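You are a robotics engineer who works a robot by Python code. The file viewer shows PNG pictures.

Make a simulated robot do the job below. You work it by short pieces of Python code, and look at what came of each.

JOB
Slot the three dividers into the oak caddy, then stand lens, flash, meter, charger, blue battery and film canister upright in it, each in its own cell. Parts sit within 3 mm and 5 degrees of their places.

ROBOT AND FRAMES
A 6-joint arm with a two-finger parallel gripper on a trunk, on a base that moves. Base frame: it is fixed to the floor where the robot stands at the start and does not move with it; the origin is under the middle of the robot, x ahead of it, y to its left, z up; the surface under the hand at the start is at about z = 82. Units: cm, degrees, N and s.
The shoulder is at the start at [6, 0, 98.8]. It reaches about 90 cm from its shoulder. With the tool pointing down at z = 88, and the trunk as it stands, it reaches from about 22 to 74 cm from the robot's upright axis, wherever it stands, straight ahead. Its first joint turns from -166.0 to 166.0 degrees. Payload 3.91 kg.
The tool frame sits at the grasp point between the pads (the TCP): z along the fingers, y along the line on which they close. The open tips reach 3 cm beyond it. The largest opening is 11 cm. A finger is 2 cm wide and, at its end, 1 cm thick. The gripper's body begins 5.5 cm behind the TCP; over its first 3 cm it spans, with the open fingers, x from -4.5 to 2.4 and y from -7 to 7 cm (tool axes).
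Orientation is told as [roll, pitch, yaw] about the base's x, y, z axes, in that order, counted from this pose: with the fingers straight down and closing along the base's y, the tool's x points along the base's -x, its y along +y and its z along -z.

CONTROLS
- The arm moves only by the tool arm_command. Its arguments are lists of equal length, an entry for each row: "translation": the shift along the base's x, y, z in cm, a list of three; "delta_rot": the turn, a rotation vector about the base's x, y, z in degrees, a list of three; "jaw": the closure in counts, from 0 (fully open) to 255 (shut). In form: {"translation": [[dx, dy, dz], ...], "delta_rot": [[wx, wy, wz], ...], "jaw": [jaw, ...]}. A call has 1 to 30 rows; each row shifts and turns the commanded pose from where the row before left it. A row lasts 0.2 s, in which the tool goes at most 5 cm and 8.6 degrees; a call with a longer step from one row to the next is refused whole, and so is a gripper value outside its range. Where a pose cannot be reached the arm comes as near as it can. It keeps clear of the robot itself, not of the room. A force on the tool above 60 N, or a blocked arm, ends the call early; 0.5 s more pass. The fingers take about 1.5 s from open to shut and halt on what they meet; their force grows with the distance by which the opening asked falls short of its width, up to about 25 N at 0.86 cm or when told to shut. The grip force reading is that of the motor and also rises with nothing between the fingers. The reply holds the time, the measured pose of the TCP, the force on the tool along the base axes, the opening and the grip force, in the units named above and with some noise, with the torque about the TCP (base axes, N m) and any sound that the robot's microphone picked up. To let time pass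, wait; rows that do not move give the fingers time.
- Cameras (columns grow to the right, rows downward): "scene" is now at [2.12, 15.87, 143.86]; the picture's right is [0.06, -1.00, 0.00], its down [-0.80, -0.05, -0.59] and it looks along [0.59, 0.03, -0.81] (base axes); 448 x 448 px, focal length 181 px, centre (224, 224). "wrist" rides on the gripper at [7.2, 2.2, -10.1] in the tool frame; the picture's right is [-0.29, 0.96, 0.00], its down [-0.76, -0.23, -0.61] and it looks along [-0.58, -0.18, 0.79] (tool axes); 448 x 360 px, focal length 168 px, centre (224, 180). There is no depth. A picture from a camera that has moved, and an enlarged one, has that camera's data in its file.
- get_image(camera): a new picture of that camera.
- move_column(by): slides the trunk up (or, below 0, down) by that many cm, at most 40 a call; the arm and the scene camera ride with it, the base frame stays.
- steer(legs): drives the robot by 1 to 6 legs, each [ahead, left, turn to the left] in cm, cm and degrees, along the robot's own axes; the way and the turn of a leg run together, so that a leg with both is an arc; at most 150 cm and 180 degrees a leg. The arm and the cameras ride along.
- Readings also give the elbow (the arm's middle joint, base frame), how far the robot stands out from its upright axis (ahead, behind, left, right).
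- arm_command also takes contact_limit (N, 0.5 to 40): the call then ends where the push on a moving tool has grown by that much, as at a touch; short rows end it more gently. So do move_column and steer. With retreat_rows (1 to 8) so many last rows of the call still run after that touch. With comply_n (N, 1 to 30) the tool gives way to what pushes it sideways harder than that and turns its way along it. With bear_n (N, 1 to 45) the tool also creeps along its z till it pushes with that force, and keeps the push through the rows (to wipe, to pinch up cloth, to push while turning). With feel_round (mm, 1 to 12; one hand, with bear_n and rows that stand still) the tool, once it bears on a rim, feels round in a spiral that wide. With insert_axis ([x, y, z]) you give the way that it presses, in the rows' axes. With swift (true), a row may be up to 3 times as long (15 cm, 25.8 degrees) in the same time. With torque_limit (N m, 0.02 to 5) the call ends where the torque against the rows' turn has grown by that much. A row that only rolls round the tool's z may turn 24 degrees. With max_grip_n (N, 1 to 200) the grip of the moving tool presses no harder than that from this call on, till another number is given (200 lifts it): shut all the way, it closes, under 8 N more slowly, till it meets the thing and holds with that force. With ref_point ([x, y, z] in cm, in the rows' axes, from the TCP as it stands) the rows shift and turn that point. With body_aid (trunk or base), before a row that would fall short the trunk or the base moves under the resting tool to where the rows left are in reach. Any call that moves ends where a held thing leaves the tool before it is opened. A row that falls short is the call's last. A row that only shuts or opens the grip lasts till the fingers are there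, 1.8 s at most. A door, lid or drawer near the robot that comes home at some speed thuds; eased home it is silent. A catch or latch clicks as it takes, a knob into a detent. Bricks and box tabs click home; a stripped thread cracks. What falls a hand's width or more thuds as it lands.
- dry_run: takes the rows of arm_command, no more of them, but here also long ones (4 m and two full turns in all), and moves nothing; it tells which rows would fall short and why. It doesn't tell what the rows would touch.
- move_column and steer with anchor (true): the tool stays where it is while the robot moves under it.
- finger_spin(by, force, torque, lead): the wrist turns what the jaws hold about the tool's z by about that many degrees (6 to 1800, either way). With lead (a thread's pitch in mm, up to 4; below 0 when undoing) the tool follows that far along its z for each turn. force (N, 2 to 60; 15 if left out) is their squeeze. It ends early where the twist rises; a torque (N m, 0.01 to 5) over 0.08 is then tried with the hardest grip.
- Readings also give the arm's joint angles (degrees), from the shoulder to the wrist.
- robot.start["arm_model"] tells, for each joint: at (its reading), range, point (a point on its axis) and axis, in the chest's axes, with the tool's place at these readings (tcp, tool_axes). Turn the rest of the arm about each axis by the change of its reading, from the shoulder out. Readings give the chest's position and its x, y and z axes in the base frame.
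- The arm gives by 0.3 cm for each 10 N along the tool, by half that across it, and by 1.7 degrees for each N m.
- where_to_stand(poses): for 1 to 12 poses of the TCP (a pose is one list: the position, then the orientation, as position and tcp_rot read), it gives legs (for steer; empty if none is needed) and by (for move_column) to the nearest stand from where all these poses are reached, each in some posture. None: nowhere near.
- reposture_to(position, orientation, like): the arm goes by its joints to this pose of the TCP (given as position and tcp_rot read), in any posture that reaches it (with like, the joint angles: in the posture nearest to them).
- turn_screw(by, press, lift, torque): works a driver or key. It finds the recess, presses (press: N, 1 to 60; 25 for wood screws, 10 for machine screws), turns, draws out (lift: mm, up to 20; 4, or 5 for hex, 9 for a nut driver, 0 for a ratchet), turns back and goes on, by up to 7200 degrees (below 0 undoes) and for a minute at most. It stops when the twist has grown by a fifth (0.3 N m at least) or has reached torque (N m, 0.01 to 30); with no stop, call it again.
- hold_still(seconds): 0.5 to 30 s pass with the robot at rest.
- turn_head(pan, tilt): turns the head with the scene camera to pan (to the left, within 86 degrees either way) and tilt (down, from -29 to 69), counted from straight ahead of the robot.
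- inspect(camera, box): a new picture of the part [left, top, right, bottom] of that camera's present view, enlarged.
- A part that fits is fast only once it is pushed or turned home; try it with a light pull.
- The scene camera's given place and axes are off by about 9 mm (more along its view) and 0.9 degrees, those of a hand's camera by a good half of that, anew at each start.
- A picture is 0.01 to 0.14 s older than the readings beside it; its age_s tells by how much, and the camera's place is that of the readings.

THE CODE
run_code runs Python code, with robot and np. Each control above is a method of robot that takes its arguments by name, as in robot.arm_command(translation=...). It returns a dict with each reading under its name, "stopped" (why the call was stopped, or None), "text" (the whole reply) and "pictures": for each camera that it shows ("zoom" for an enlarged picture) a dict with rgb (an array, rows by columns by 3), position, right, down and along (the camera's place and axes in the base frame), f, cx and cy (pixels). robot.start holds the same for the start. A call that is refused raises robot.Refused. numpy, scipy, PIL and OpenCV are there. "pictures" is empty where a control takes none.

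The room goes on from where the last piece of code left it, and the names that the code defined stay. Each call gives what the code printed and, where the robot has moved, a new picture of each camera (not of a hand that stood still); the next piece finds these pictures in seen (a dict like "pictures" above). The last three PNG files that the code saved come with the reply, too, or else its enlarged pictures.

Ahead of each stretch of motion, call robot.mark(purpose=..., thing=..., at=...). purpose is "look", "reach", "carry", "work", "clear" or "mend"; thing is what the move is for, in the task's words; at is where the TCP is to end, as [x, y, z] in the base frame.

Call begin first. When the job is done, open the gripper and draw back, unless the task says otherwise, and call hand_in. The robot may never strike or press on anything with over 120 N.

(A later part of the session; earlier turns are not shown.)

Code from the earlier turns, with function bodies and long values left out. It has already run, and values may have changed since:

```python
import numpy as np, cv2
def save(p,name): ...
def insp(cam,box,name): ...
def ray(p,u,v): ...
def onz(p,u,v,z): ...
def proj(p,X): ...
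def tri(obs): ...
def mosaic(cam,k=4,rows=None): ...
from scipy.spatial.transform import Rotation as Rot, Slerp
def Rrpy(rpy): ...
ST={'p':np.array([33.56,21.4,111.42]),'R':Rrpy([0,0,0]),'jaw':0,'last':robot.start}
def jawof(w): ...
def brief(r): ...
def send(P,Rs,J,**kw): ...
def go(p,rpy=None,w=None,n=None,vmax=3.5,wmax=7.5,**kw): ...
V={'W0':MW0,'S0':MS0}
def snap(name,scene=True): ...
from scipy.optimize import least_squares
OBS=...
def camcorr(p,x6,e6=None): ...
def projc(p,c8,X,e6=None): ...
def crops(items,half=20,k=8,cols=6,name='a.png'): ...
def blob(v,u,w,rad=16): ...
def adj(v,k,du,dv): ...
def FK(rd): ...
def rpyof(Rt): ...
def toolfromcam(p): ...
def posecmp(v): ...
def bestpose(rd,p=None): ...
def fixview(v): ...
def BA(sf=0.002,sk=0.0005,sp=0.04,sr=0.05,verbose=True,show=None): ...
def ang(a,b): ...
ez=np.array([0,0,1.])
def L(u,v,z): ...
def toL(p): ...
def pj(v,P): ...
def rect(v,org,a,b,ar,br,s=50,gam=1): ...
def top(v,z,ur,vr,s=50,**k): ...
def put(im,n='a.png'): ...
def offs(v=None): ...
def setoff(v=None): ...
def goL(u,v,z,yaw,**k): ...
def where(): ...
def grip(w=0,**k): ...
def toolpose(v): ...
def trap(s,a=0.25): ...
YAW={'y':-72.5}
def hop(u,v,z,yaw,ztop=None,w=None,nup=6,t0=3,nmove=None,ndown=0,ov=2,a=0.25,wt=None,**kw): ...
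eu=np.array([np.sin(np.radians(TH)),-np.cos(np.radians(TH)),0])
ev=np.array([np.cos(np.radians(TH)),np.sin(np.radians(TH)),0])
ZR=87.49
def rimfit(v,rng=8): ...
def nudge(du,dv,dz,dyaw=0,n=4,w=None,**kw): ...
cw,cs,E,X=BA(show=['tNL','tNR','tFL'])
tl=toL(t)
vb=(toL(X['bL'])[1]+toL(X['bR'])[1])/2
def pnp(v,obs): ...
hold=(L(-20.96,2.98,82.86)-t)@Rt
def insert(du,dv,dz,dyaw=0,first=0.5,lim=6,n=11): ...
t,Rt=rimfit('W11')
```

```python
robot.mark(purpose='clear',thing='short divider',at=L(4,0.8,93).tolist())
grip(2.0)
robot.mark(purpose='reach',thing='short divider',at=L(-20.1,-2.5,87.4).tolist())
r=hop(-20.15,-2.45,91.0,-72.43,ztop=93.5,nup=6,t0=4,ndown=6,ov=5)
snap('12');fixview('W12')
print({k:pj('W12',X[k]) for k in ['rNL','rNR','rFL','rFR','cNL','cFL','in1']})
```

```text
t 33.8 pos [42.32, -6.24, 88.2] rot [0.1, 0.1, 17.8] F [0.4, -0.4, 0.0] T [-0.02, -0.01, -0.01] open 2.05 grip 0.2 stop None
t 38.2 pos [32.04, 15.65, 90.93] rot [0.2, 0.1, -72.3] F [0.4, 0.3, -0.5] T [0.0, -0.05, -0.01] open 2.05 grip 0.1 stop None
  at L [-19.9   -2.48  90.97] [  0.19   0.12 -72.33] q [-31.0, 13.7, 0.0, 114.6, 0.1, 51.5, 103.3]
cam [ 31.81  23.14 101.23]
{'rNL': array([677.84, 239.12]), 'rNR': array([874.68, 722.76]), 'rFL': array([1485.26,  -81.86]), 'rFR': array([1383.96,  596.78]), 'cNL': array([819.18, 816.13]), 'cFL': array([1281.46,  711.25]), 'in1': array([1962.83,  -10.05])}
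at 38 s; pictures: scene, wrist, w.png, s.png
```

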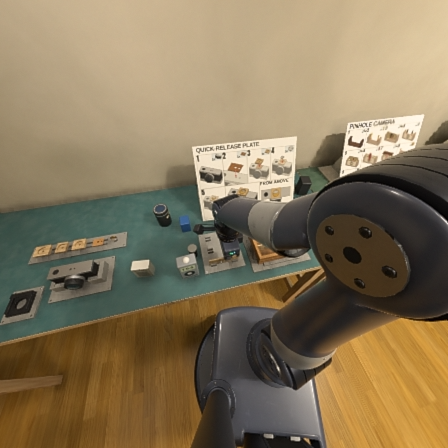

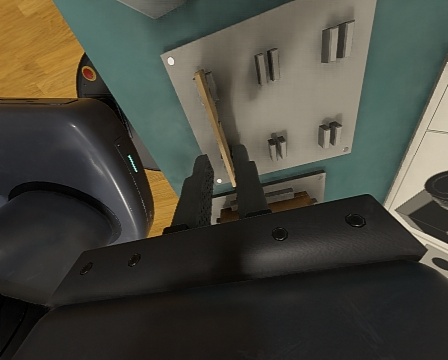

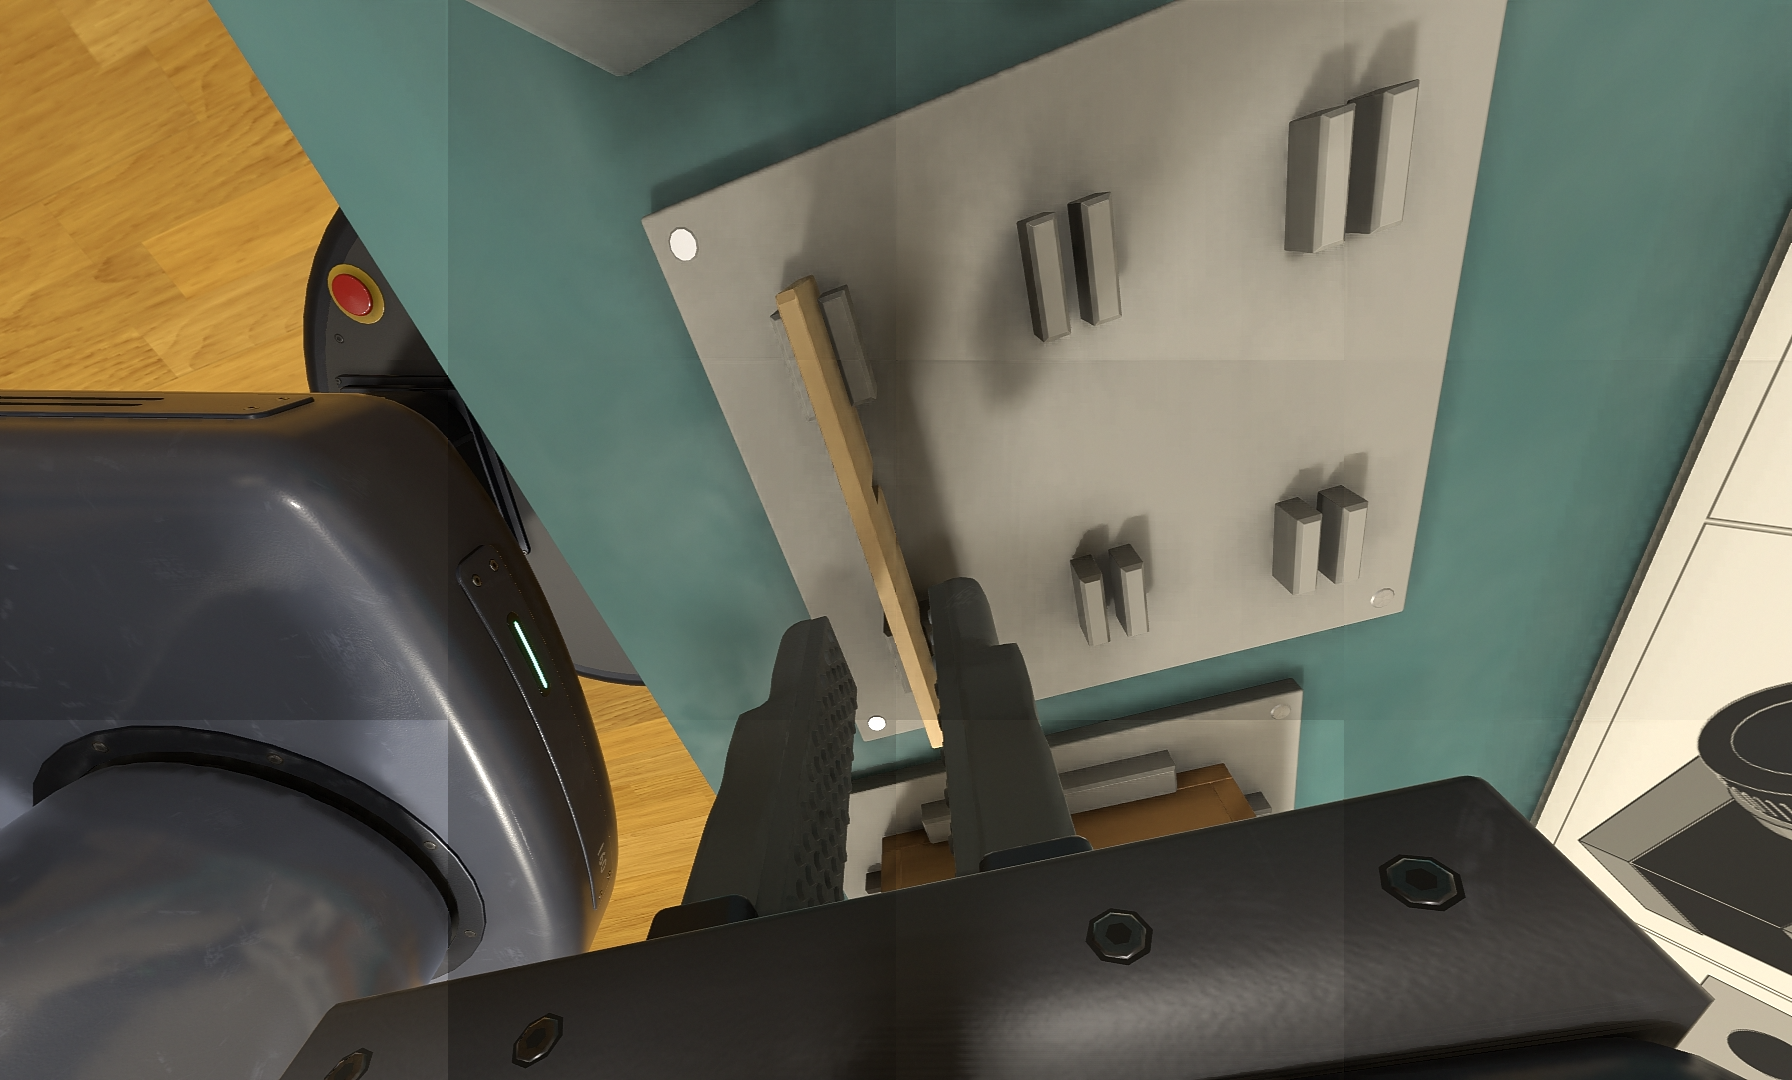

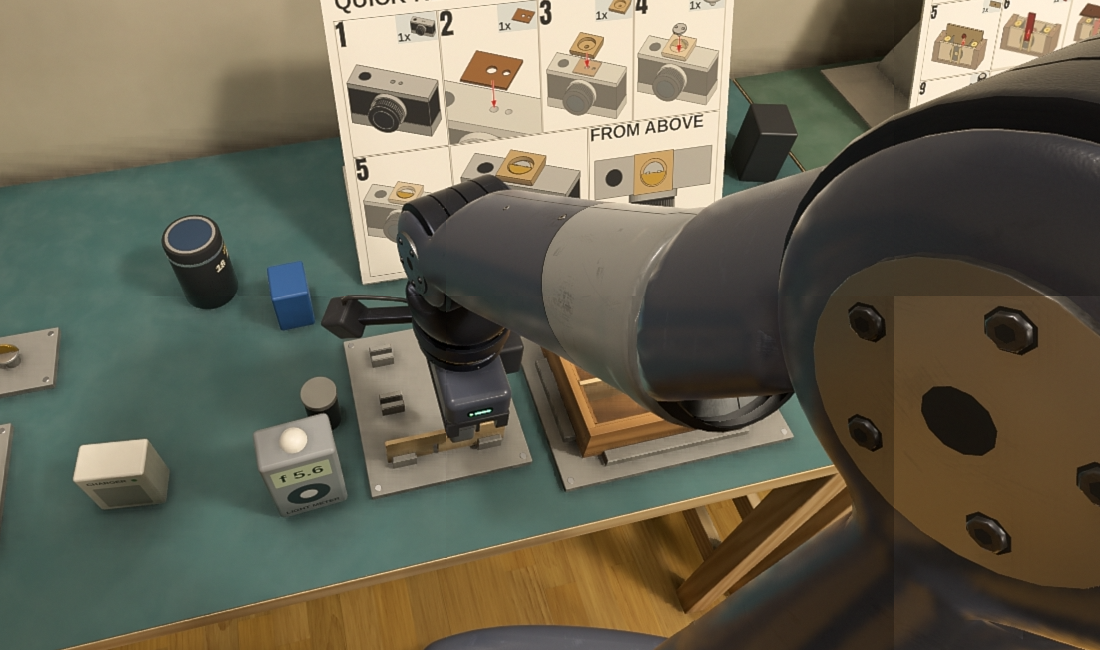

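```python
V['Sf12']=insp('scene',[270,150,345,225],'f.png')
t,Rt=pnp('W12',{'rNL':blob('W12',683,244,28),'rNR':blob('W12',877,723),'rFR':(1382,598),'cFL':(1280.5,711.5)});tl=toL(t)
r=nudge(-20.1-tl[0],-2.5-tl[1],87.4-tl[2],-0.1,n=5)
r=grip(0)
snap('13',scene=False);fixview('W13')
print({k:pj('W13',X[k]) for k in ['rNL','rNR','rFL','rFR','cFL']})
save(V['Sf12'],'f.png')
```

```text
W12 res 0.4997008587999972 [-0.07  0.1   0.11  0.01 -0.01 -0.  ] [-20.03  -2.53  91.11] [  0.15   0.12 -72.32]
t 39.5 pos [31.81, 15.75, 87.3] rot [-0.1, 0.1, -72.6] F [0.0, 1.8, 0.0] T [-0.03, -0.02, -0.01] open 2.05 grip 0.0 stop None
  at L [-20.04  -2.55  87.28] [ -0.06   0.05 -72.6 ] q [-31.2, 19.1, 0.0, 116.9, 0.0, 44.0, 103.8]
t 40.3 pos [31.83, 15.84, 87.29] rot [-0.1, 0.0, -72.6] F [0.0, -0.4, -0.2] T [0.03, 0.01, 0.0] open 0.34 grip 24.6 stop None
cam [31.76 23.31 97.38]
{'rNL': array([628.5 , 259.83]), 'rNR': array([876.54, 805.95]), 'rFL': array([1689.91, -168.89]), 'rFR': array([1475.48,  670.57]), 'cFL': array([1345.52,  792.89])}
at 40 s; pictures: scene, wrist, w.png, f.png
```

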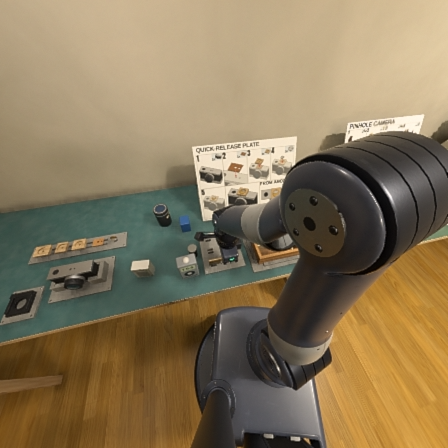

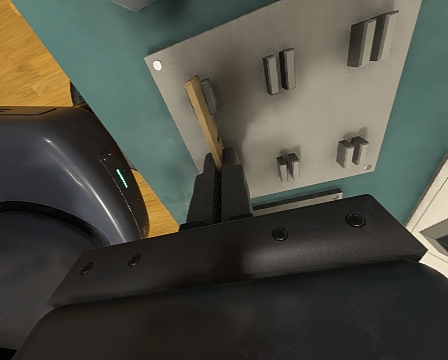

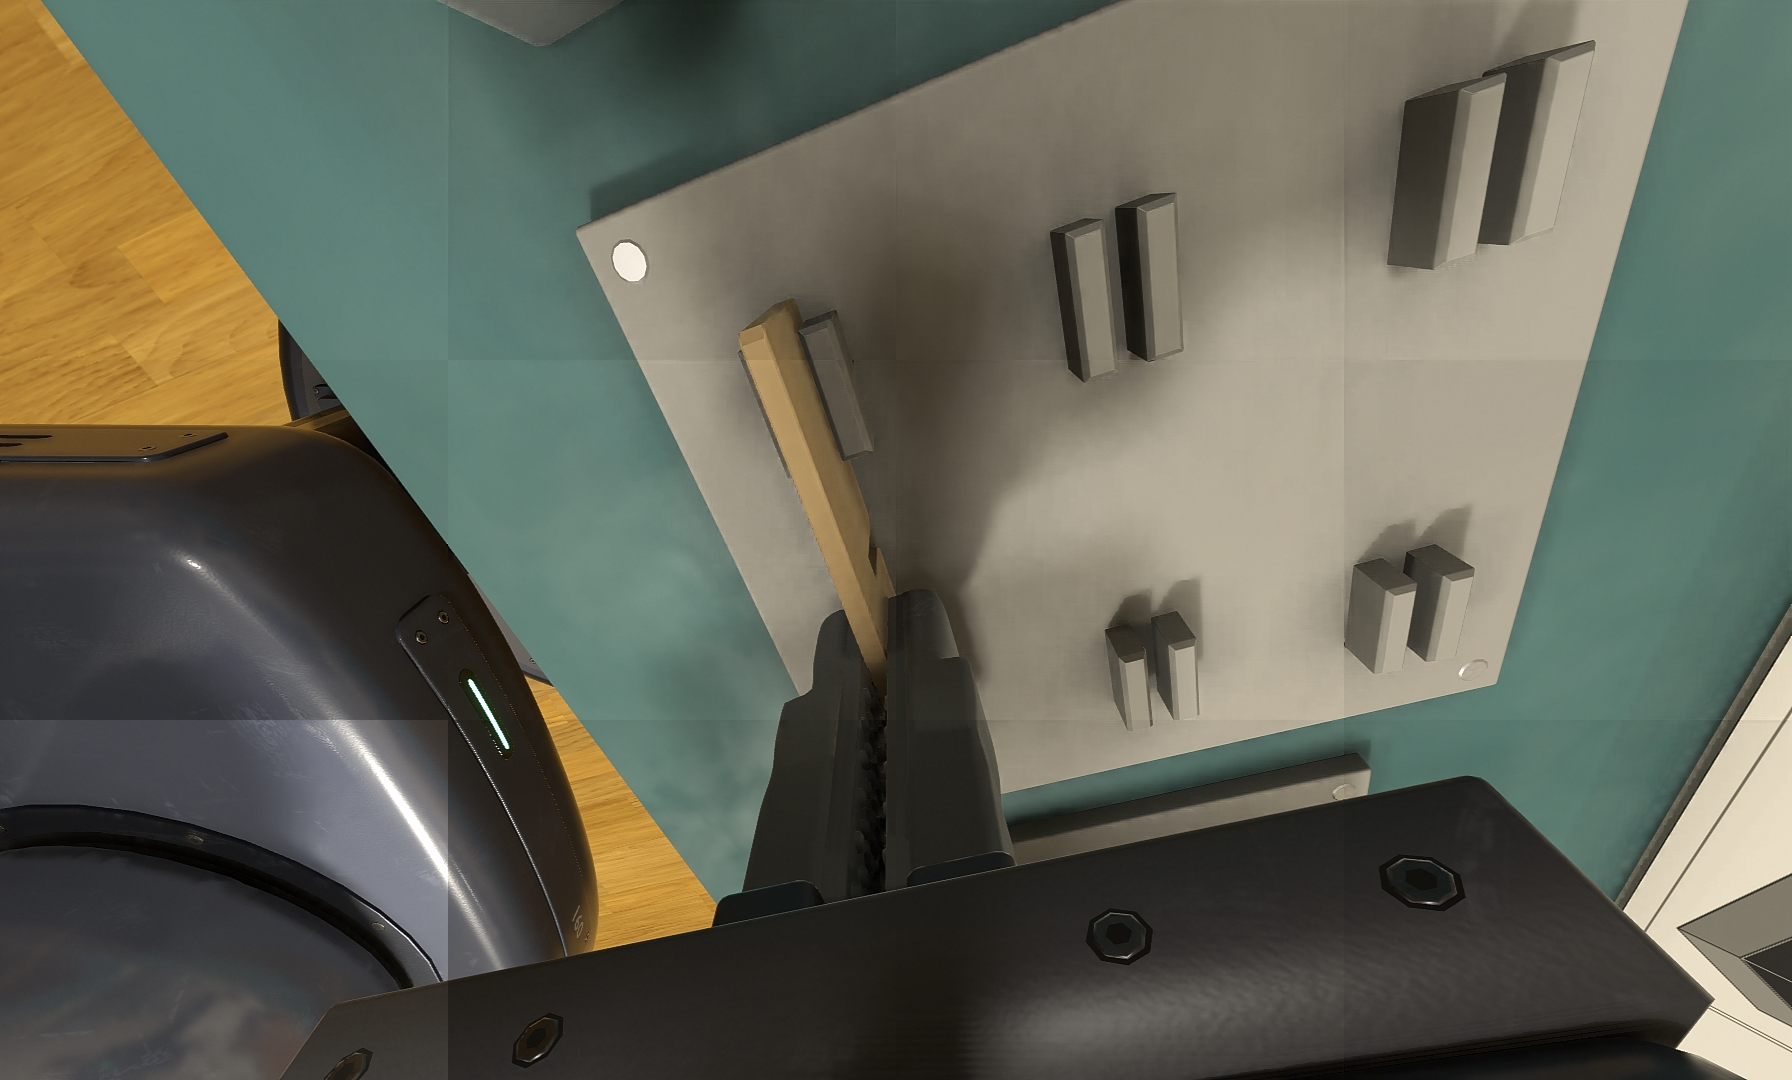

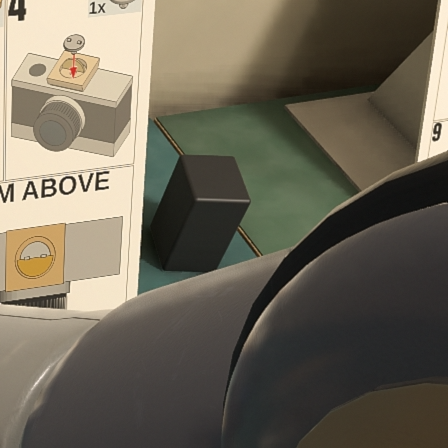

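```python
t,Rt=pnp('W13',{'rNL':blob('W13',629,261,30),'rFR':(1473,670),'cFL':(1344,792.5)})
hold=(L(-20.97,-2.5,82.86)-t)@Rt;print(hold);hold[1]=0
robot.mark(purpose='carry',thing='short divider',at=L(-1.2,hold[0],88.2).tolist())
r=hop(-1.35,hold[0]+0.07,92.8,17.57,ztop=93.8,nup=6,t0=3,ndown=4,ov=4)
snap('14');fixview('W14');t,Rt=rimfit('W14');print('bottom centre',toL(t+Rt@hold))
put(top('W14',ZR,(-10,10),(-7,7),85),'w.png')
```

```text
W13 res 0.3190448497886109 [ 0.    0.03  0.05  0.   -0.01 -0.01] [-20.15  -2.5   87.31] [ -0.04   0.01 -72.57]
[0.82 0.01 4.45]
t 44.4 pos [40.76, -1.35, 92.8] rot [0.1, -0.2, 17.4] F [-0.5, 0.0, -0.5] T [0.03, -0.03, 0.06] open 0.34 grip 24.7 stop None
  at L [-1.09  0.77 92.75] [ 0.11 -0.22 17.35] q [2.3, 17.8, 0.0, 105.6, 0.2, 56.4, -19.7]
cam [ 33.14  -1.44 102.95]
W14 n 144 med 0.25110757086466984 e [ 0.02  0.13  0.04 -0.02  0.05 -0.14] tool [-1.21  0.81 92.8 ] [ 0.12 -0.12 17.21] tip4.4 [-1.22  0.82 88.4 ]
bottom centre [-1.22 -0.   88.35]
at 44 s; pictures: scene, wrist, s.png, w.png
```

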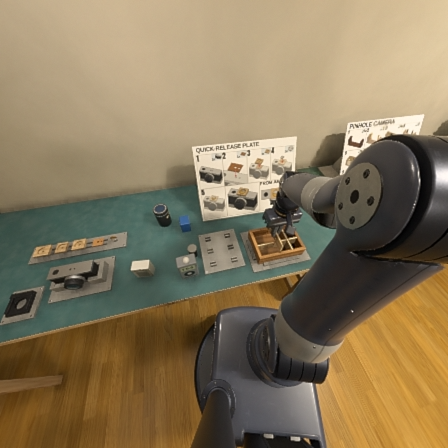

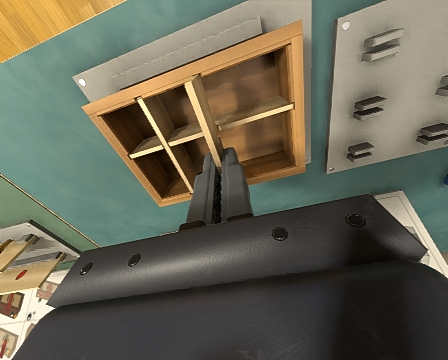

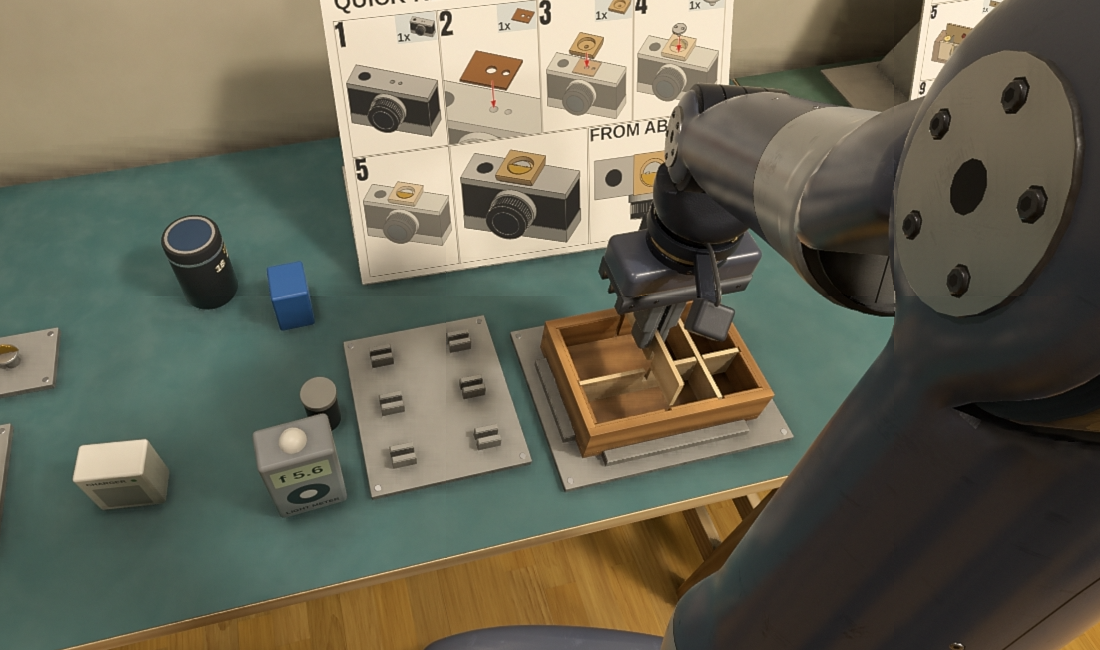

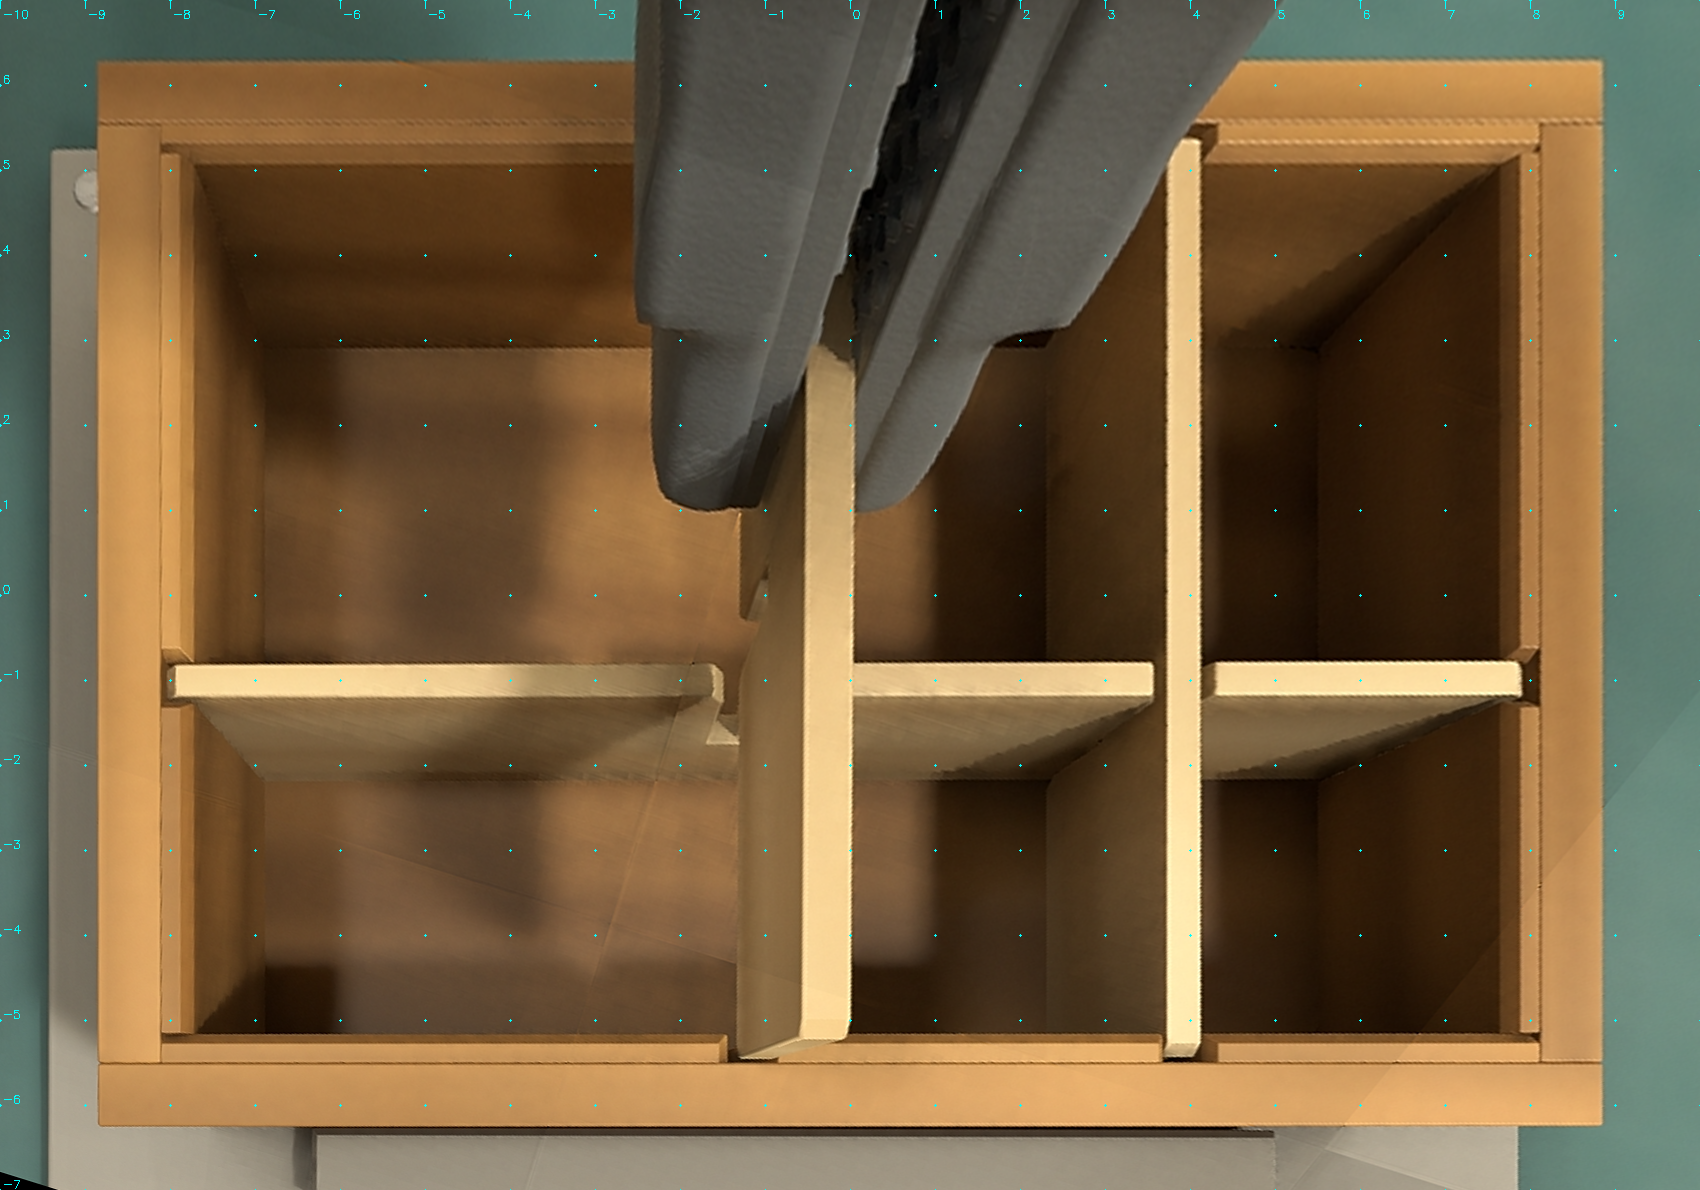

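```python
robot.mark(purpose='work',thing='short divider',at=L(-1.2,0.8,88.1).tolist())
r=insert(0.0,0.0,87.93-92.8,0.33)
snap('15');fixview('W15');t,Rt=rimfit('W15');print('bottom centre',toL(t+Rt@hold))
put(top('W15',ZR,(-10,10),(-7,7),85),'w.png')
```

```text
t 47.3 pos [40.75, -1.4, 88.12] rot [0.1, -0.1, 17.9] F [0.0, 0.8, 4.0] T [0.0, -0.02, -0.01] open 0.34 grip 24.8 stop None
  at L [-1.1   0.78 88.06] [ 0.12 -0.12 17.88] q [2.2, 23.5, 0.0, 108.5, 0.2, 47.9, -20.2]
cam [33.07 -1.43 98.25]
W15 n 131 med 0.36953809014543626 e [ 0.08  0.04  0.11  0.19  0.   -0.27] tool [-1.15  0.84 88.19] [ 0.3  -0.14 17.62] tip4.4 [-1.17  0.85 83.79]
bottom centre [-1.17  0.03 83.73]
at 47 s; pictures: scene, wrist, s.png, w.png
```

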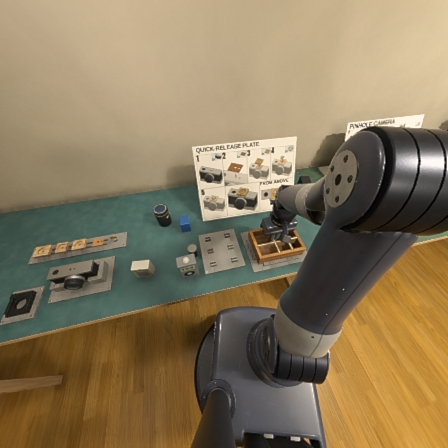

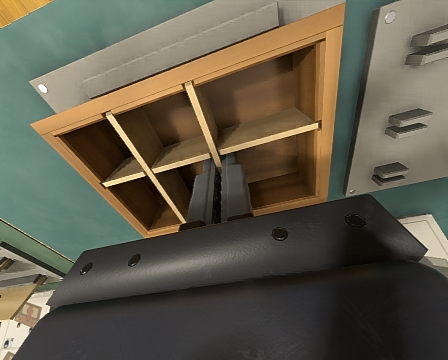

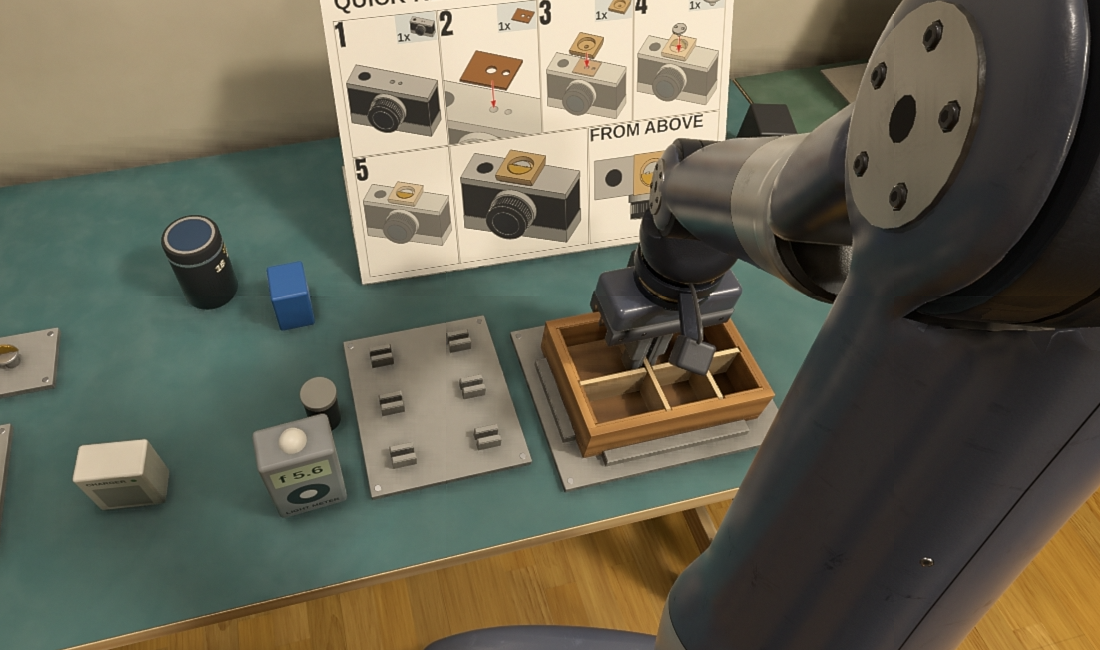

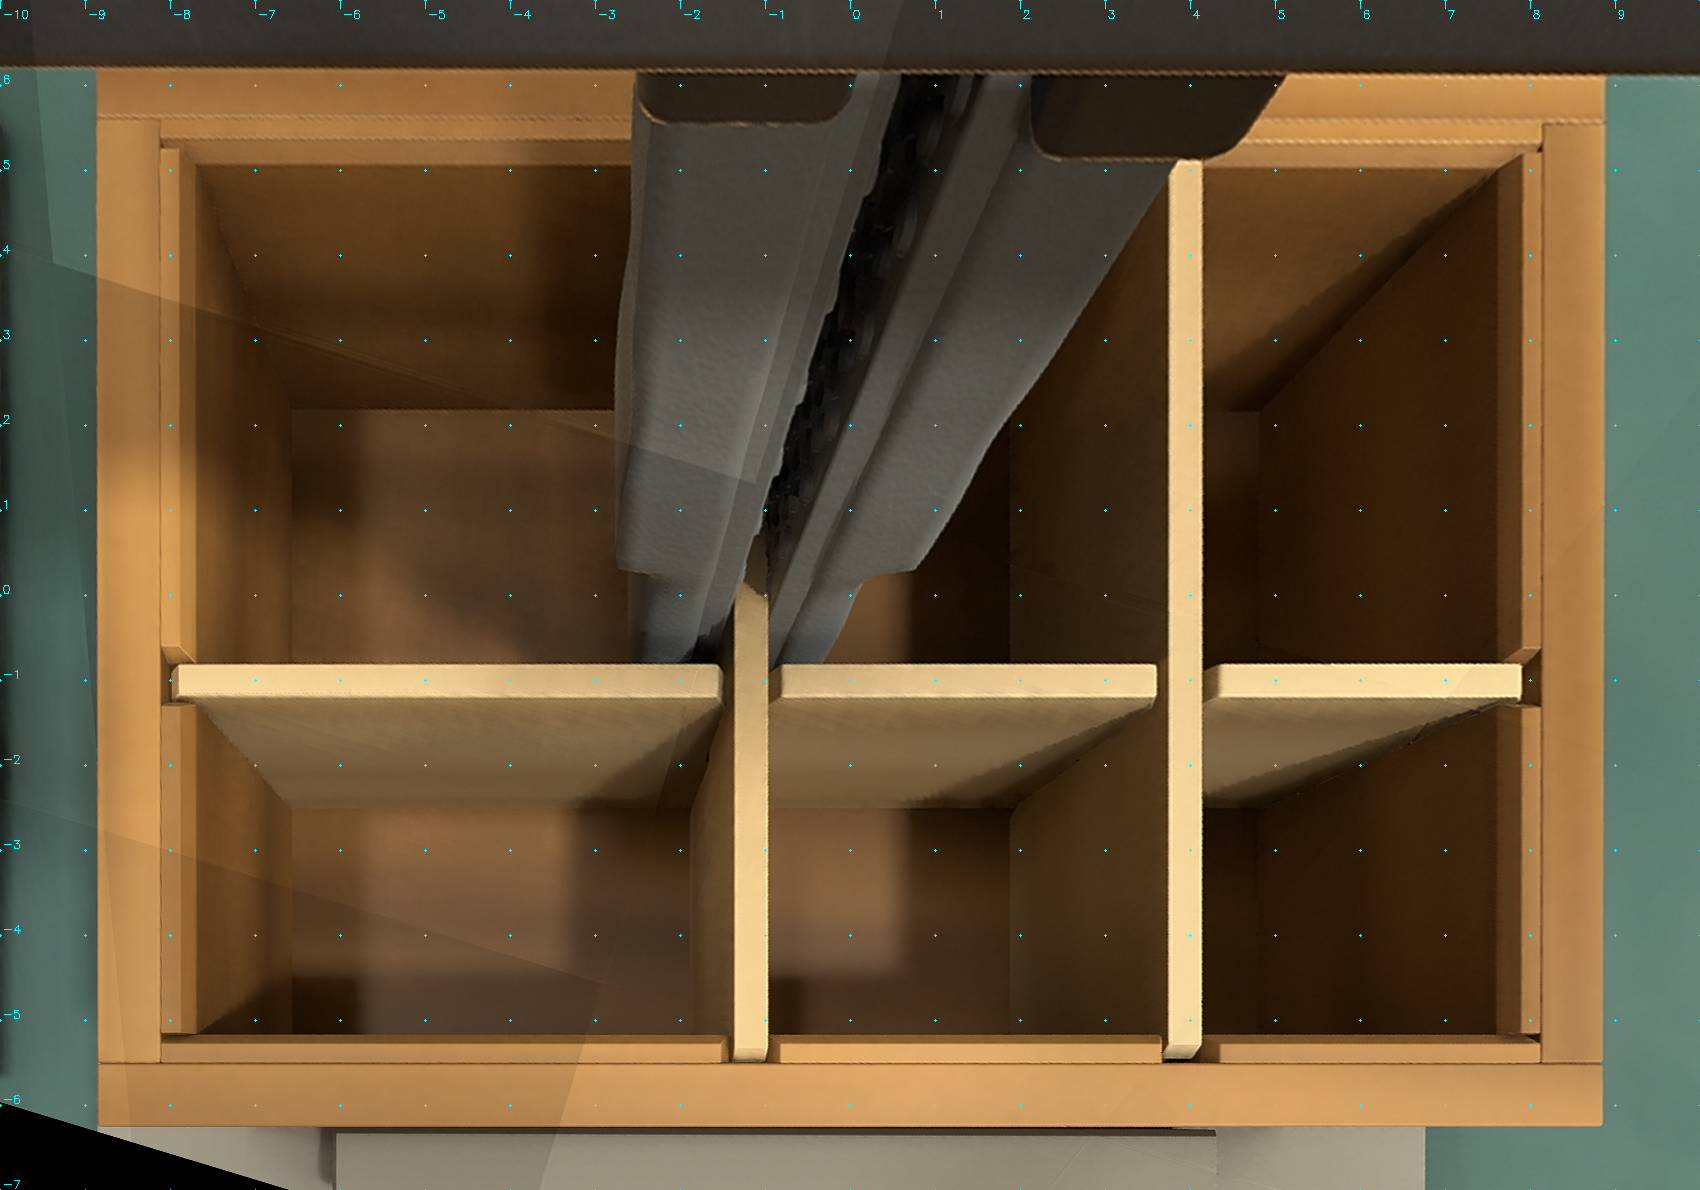

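```python
V['Si1']=insp('scene',[140,180,215,255],'a.png');V['Si2']=insp('scene',[126,220,201,295],'b.png')
print(V['Si1']['position'],V['Si1']['along'],V['Sf12']['position'])
def big(v,k=3): return cv2.resize(np.asarray(V[v]['rgb']).astype(np.uint8),None,fx=k,fy=k,interpolation=cv2.INTER_CUBIC)
g=lambda im,ga=.7:(255*(im/255.)**ga).astype(np.uint8)
put(g(big('Si1')),'a.png');put(big('Si2'),'b.png');put(g(big('Sf12'),.6),'c.png')
```

```text
[  2.15  15.82 143.88] [ 0.59  0.03 -0.81] [  2.12  15.86 143.87]
at 47 s; pictures: a.png, b.png, c.png
```

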